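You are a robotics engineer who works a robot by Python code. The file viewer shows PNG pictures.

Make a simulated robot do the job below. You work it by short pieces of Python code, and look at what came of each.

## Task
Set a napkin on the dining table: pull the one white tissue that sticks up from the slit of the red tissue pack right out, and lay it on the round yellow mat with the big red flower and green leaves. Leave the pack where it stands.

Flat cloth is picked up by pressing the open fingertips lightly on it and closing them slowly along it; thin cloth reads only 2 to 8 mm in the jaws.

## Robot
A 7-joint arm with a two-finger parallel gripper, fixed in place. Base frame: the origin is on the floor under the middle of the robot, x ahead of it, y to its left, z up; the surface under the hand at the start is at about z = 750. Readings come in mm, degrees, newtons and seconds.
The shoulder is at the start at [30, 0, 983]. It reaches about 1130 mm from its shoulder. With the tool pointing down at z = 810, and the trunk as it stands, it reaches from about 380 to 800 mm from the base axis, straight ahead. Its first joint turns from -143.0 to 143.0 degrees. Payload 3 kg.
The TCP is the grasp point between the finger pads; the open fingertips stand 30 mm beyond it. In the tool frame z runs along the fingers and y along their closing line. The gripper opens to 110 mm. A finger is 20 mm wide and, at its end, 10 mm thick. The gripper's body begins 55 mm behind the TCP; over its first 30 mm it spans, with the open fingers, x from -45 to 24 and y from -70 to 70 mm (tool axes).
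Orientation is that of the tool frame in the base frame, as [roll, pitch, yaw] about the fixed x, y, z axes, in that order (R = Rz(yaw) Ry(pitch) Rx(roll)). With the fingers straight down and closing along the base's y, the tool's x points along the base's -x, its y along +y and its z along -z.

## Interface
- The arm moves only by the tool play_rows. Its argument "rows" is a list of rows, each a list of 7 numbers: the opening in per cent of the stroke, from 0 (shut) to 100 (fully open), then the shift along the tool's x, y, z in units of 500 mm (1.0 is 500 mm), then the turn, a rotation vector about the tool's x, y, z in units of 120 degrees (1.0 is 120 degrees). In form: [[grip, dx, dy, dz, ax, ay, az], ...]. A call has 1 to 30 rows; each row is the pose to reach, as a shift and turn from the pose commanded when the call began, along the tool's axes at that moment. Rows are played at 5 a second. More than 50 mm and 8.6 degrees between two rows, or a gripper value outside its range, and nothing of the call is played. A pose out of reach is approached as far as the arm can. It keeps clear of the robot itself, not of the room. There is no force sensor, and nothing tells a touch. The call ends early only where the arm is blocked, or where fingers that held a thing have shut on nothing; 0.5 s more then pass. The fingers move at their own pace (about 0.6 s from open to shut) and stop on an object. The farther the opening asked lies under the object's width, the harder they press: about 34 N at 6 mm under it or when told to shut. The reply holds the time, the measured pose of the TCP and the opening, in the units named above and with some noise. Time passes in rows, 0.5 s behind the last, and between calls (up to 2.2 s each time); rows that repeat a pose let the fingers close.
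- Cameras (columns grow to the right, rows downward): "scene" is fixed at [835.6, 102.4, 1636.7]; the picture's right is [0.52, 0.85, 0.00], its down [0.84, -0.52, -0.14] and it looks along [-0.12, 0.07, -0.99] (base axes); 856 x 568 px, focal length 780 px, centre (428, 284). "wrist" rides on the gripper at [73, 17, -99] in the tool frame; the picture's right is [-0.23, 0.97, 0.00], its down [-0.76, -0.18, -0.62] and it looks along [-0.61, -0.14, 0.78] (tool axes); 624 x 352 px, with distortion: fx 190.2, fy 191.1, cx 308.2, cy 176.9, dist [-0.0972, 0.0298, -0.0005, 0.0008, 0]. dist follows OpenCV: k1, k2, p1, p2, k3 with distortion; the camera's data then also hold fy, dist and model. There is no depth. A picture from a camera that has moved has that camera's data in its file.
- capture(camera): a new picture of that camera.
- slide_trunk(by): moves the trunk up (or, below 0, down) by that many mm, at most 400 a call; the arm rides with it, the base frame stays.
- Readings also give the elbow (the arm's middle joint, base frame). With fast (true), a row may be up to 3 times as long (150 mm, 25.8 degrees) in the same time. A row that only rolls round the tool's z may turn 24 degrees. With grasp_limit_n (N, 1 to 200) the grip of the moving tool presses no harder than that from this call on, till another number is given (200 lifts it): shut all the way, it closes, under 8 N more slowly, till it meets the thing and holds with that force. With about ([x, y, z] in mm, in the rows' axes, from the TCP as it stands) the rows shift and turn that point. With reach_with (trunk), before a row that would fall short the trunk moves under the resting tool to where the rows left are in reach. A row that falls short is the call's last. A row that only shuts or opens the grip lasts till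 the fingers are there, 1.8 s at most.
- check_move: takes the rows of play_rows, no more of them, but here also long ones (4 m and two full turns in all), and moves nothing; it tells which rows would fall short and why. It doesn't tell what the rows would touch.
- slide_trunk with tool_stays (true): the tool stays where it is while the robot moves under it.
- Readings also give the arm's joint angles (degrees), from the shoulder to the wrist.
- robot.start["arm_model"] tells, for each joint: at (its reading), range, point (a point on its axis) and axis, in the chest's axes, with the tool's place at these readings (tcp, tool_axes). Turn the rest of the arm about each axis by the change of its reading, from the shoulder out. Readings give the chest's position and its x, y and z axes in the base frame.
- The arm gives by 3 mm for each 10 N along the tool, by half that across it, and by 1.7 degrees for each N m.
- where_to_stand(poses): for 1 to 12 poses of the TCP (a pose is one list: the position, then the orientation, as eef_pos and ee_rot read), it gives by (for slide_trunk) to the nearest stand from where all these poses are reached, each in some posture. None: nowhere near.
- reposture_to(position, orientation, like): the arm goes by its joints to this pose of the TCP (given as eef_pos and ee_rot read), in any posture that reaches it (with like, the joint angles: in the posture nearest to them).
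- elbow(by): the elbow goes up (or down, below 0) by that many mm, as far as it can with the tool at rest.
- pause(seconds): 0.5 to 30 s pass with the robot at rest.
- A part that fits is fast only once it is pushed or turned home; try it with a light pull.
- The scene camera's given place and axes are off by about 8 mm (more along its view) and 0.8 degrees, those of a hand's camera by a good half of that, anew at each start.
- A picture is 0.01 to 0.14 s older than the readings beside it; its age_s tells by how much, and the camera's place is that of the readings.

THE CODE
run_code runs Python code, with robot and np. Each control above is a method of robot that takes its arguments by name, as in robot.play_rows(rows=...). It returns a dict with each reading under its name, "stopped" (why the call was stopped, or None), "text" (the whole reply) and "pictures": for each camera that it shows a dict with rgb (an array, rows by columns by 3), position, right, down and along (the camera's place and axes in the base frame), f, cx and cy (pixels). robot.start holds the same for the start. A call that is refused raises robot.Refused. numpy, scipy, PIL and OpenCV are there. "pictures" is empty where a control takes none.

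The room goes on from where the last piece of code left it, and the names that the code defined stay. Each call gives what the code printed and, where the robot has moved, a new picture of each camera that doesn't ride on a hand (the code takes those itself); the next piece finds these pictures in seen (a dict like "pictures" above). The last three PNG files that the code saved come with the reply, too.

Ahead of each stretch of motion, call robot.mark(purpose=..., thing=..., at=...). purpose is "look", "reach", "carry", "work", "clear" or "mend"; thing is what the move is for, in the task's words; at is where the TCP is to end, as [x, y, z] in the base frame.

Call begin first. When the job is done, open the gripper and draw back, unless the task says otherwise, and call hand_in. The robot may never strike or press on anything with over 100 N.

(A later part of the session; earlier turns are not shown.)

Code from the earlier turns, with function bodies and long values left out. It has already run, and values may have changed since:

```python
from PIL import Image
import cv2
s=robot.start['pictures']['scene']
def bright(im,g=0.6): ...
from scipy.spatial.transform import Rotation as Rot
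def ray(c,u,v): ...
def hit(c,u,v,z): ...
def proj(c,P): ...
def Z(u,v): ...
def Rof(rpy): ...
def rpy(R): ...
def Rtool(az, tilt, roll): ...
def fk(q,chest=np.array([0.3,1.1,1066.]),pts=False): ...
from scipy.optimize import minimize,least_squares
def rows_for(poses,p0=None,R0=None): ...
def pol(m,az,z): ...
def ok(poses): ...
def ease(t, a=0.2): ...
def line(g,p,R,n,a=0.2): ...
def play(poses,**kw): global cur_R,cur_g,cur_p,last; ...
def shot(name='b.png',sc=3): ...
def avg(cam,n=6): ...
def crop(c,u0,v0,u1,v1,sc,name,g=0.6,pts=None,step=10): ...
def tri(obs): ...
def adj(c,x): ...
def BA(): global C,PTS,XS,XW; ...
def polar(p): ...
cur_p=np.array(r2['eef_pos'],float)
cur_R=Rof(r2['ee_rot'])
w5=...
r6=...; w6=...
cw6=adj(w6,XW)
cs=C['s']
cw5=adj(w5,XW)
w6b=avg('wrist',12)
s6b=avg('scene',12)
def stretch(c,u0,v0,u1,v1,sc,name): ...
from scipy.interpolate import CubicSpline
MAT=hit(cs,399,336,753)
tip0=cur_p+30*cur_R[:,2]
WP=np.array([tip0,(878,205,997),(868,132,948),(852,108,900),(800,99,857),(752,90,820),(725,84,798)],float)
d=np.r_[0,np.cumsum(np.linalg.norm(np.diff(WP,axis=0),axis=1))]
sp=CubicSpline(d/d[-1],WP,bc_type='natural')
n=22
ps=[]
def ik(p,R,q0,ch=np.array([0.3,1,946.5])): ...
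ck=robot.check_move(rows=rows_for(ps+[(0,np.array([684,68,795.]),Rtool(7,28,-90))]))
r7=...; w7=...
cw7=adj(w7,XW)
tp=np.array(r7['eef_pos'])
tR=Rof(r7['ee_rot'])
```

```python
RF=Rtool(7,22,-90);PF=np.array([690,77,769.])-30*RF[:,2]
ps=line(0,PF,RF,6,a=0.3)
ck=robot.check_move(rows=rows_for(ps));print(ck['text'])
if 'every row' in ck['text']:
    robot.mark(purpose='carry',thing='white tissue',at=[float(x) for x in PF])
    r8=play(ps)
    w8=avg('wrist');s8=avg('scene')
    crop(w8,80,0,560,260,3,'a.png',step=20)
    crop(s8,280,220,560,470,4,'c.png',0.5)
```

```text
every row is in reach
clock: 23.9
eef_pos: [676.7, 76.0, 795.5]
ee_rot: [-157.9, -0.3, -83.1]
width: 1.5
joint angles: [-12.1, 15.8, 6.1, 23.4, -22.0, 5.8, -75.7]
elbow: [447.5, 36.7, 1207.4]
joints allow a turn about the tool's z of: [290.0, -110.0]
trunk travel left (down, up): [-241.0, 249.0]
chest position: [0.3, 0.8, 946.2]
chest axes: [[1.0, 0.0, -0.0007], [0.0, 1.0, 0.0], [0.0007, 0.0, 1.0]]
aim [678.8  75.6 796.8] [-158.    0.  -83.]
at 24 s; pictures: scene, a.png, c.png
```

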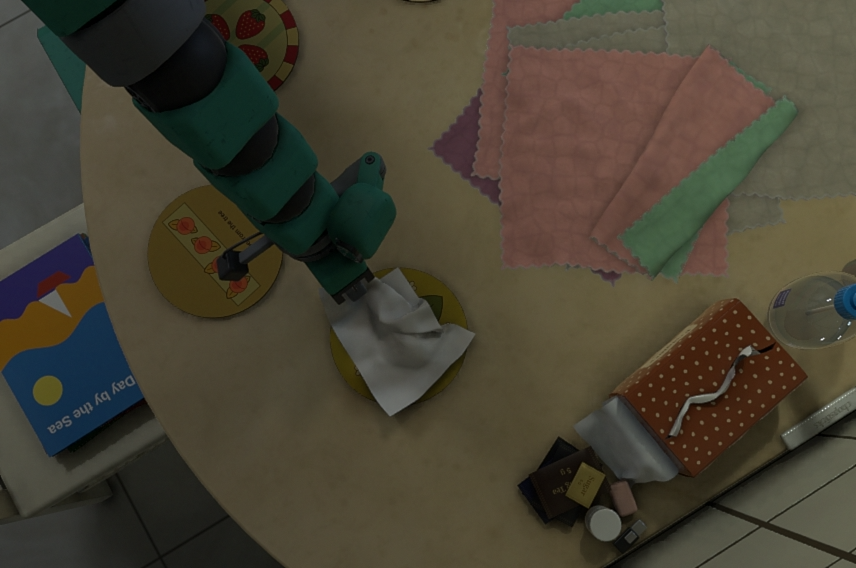

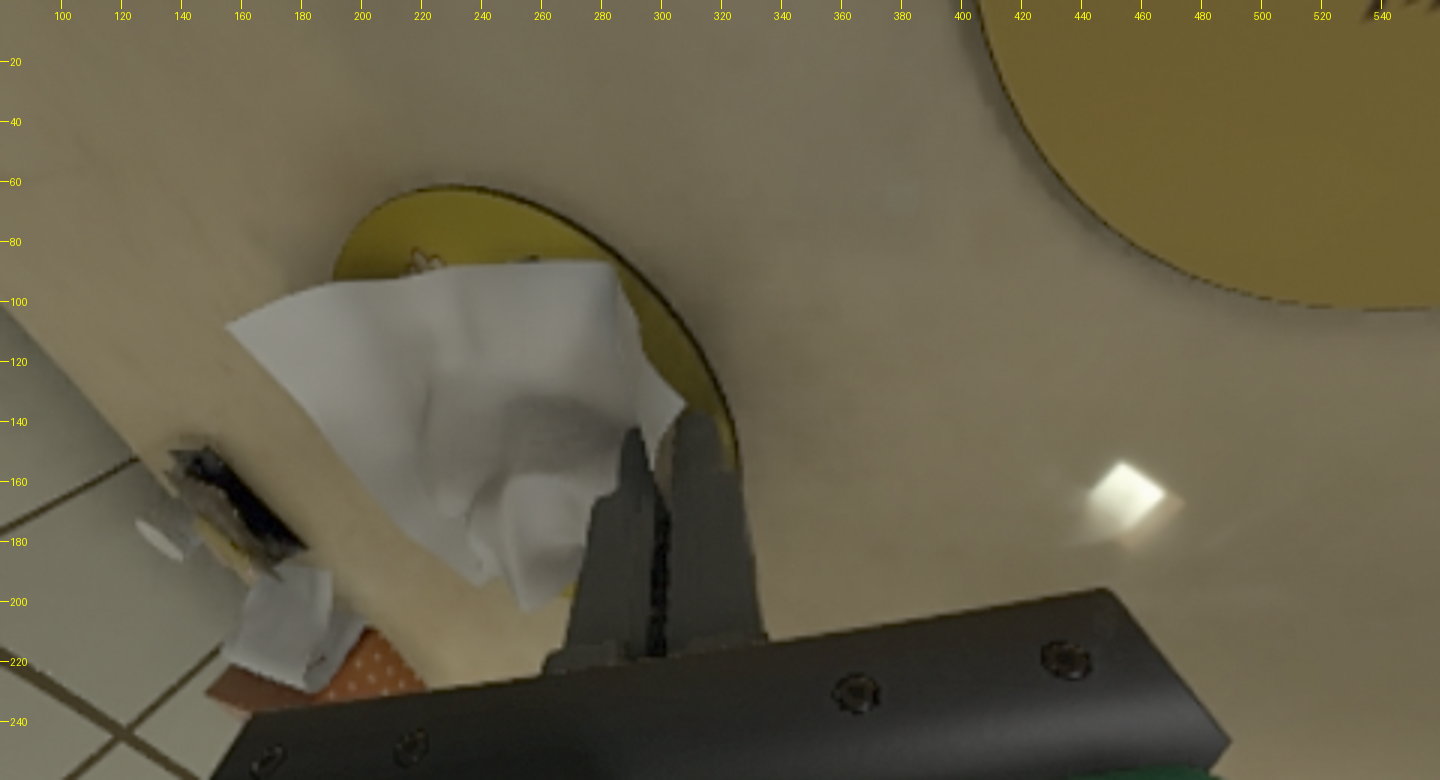

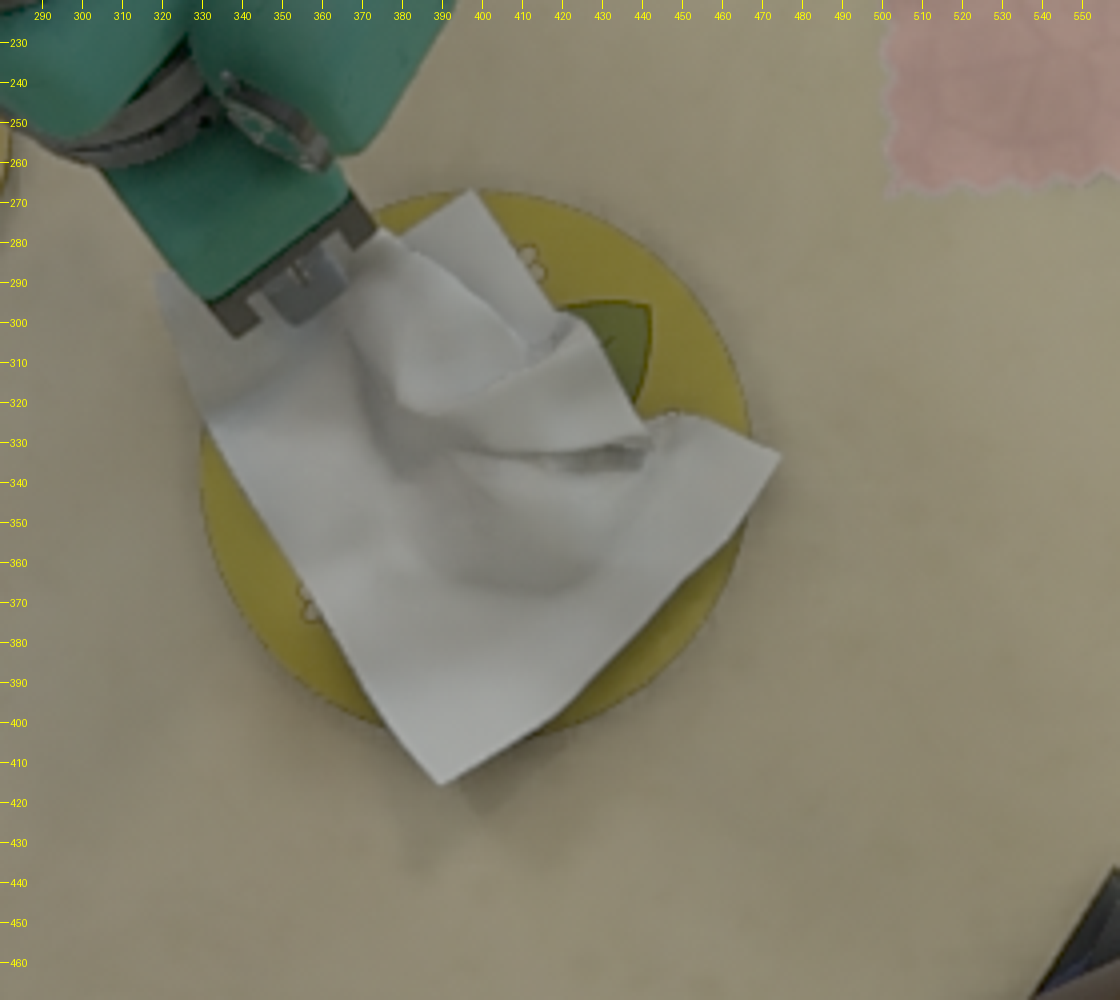

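```python
z=RF[:,2]
ps=[(18,PF+[0,0,2],RF),(36,PF+[0,0,5],RF),(48,PF+[0,0,8],RF),(55,PF+[0,0,10]-z*5,RF),(60,PF+[0,0,11]-z*17,RF)]
for g,dd in ((66,35),(74,60),(84,90),(94,120),(100,145),(100,160),(100,165)):
    ps.append((g,PF+[0,0,11+0.1*(dd-17)]-z*dd,Rtool(7,22-12*max(0,dd-35)/130,-90)))
ck=robot.check_move(rows=rows_for(ps));print(ck['text'])
if 'every row' in ck['text']:
    robot.mark(purpose='clear',thing='white tissue',at=[float(x) for x in ps[-1][1]])
    r9=play(ps)
    w9=avg('wrist');s9=avg('scene')
    crop(w9,80,0,560,260,3,'a.png',step=20)
    crop(s9,280,220,560,470,4,'c.png',0.5)
    a=s9['rgb'];b=s['rgb'].astype(float);b*=a[300:,520:].mean()/b[300:,520:].mean()
    Image.fromarray(np.clip(abs(a-b)*5,0,255).astype(np.uint8)).save('d.png')
```

```text
every row is in reach
clock: 26.8
eef_pos: [615.8, 69.0, 976.2]
ee_rot: [-169.6, 0.0, -83.1]
width: 110.1
joint angles: [-20.0, 9.6, 12.3, 20.4, -25.0, 19.6, -79.8]
elbow: [370.1, 9.3, 1329.7]
joints allow a turn about the tool's z of: [280.0, -100.0]
trunk travel left (down, up): [-241.0, 249.0]
chest position: [0.3, 0.8, 945.8]
chest axes: [[1.0, 0.0, -0.0006], [0.0, 1.0, 0.0], [0.0006, 0.0, 1.0]]
aim [617.5  68.1 975.6] [-170.    0.  -83.]
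at 27 s; pictures: scene, a.png, c.png, d.png
```

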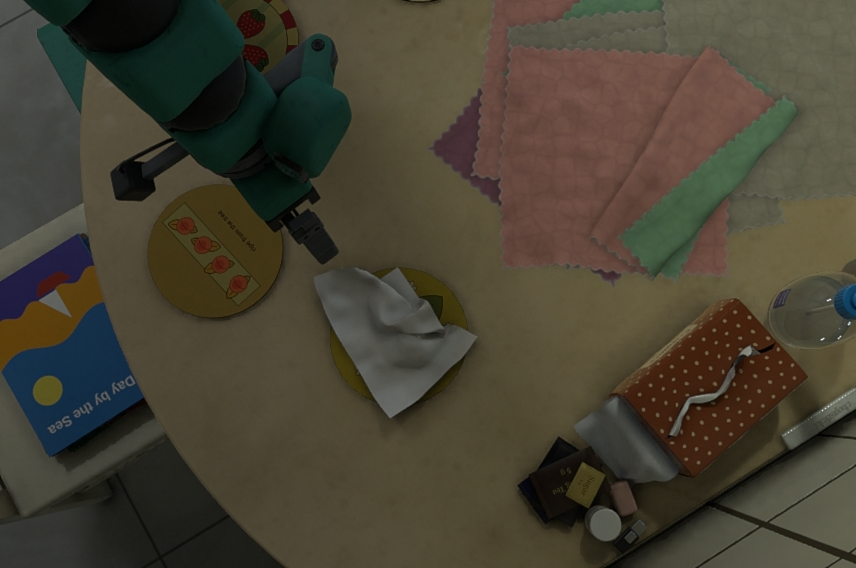

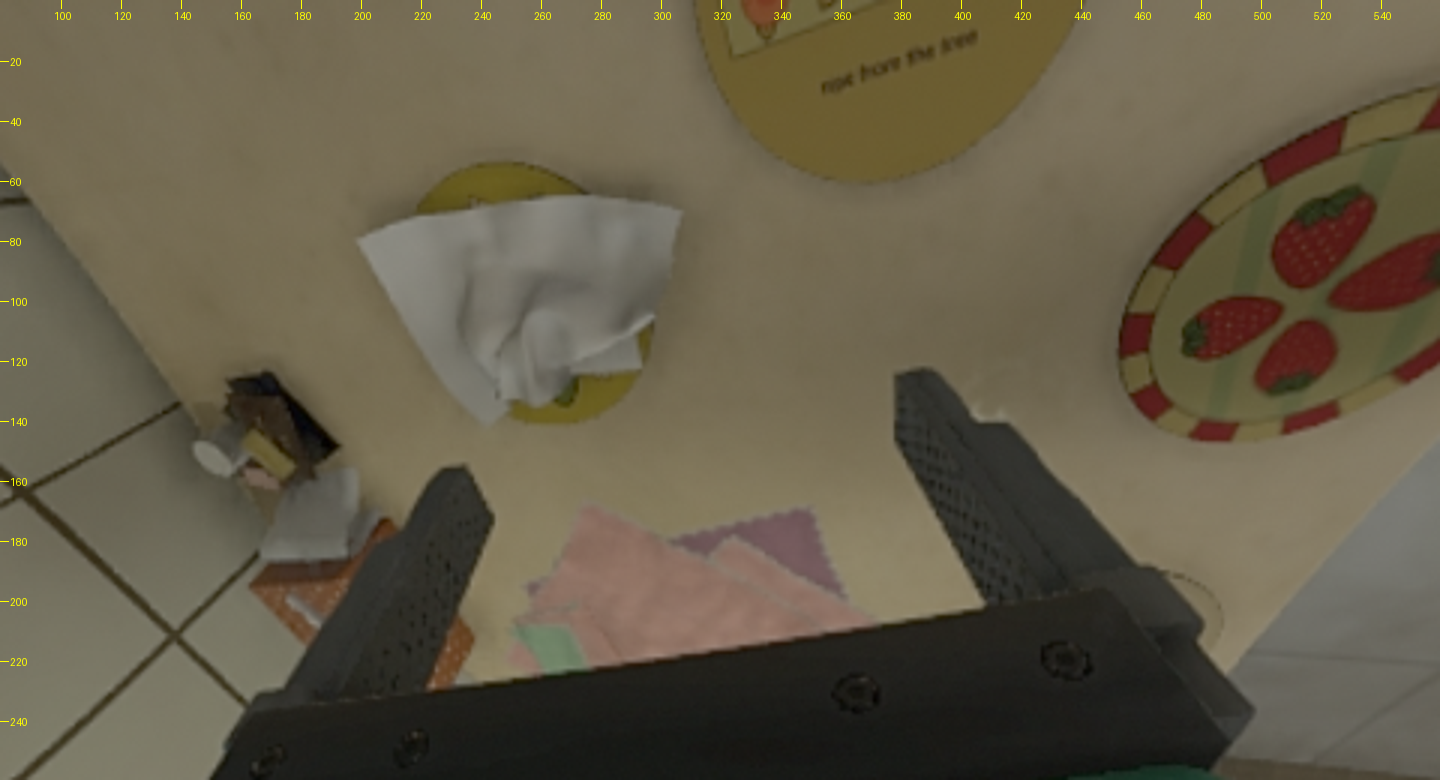

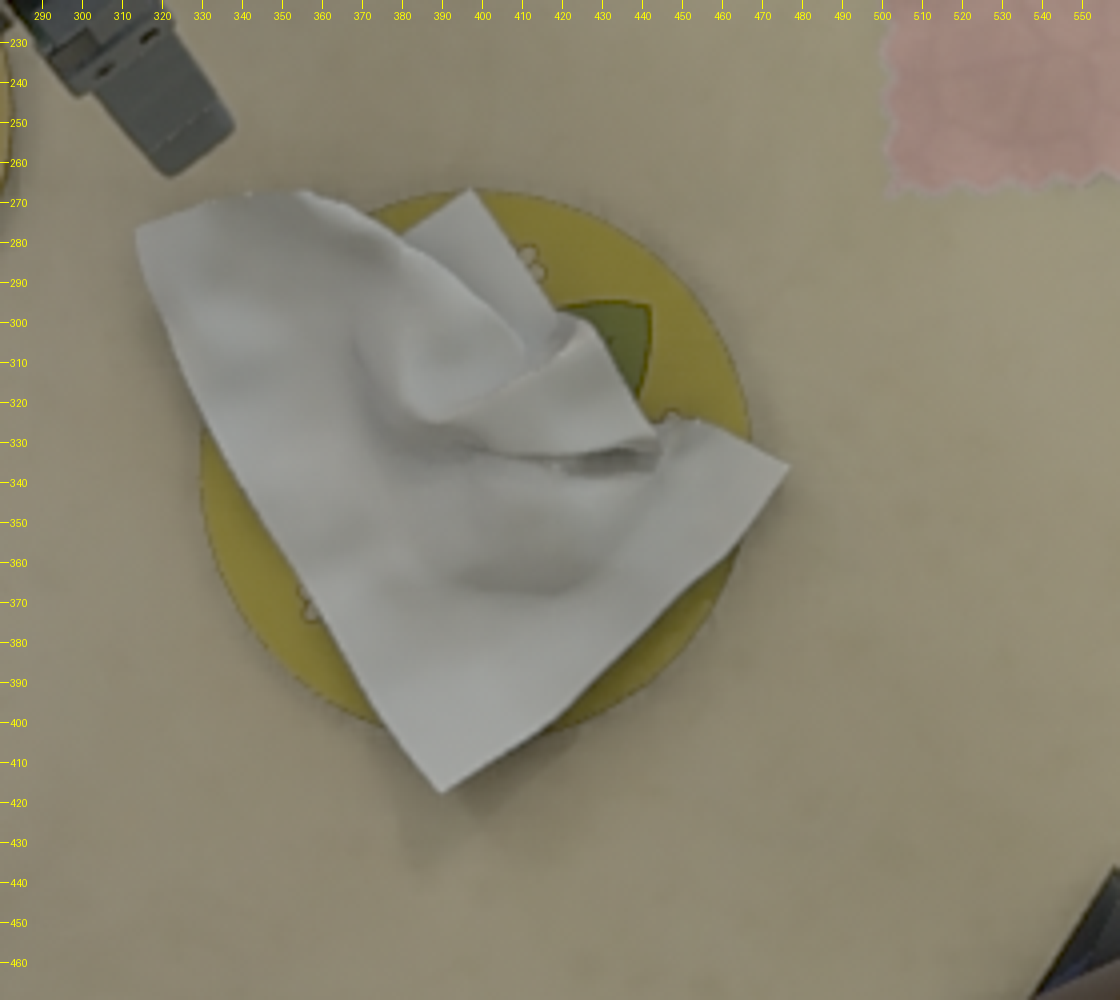

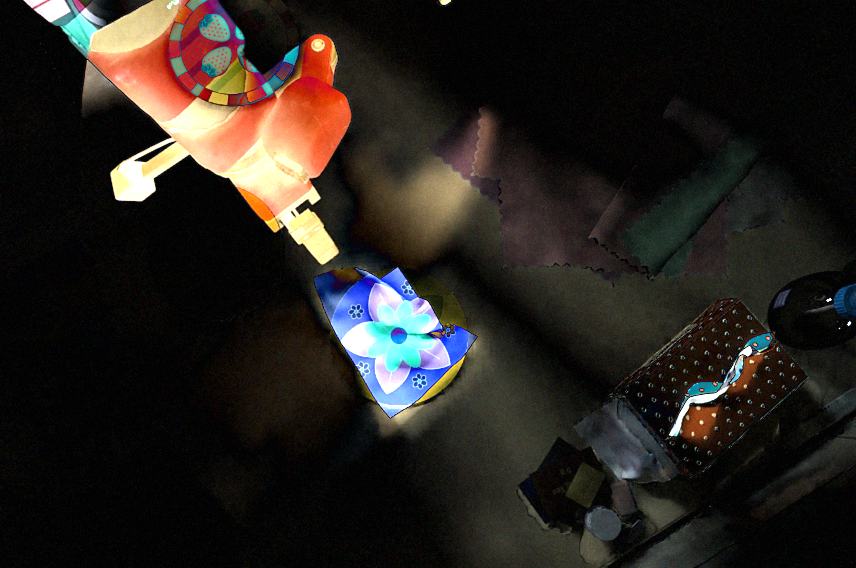

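```python
cw9=adj(w9,XW)
for a,b in [((390,418),(198,79)),((313,277),(307,70)),((477,336),(242,141)),((397,266),(293,123))]: print(tri([(cs,*a),(cw9,*b)]))
poly=np.array([(313,277),(333,269),(356,267),(379,277),(397,266),(418,297),(426,299),(443,327),(455,324),(477,336),(462,358),(417,400),(390,418),(375,400),(330,324)])
m=np.zeros((568,856),np.uint8);cv2.fillPoly(m,[poly],1);v,u=np.nonzero(m)
print('share on mat',np.mean(np.hypot(u-399,v-336)<69),'offset',hit(cs,u.mean(),v.mean(),760)-MAT)
```

```text
(array([829.6,  38.2, 781.4]), [[-0.5, 0.6], [0.3, 0.5]])
(array([649.6,  44. , 770.3]), [[-0.4, 0.6], [0.3, 0.5]])
(array([802.8, 167.4, 758.8]), [[-0.5, 1.1], [0.5, 0.5]])
(array([686.9, 131.7, 758.8]), [[-0.4, 1.1], [0.5, 0.5]])
share on mat 0.8699066528374574 offset [-6.5 -7.4  7. ]
at 27 s; pictures: none, as the robot has not moved
```

Request:
hand_in()

```text
Handed in.
```

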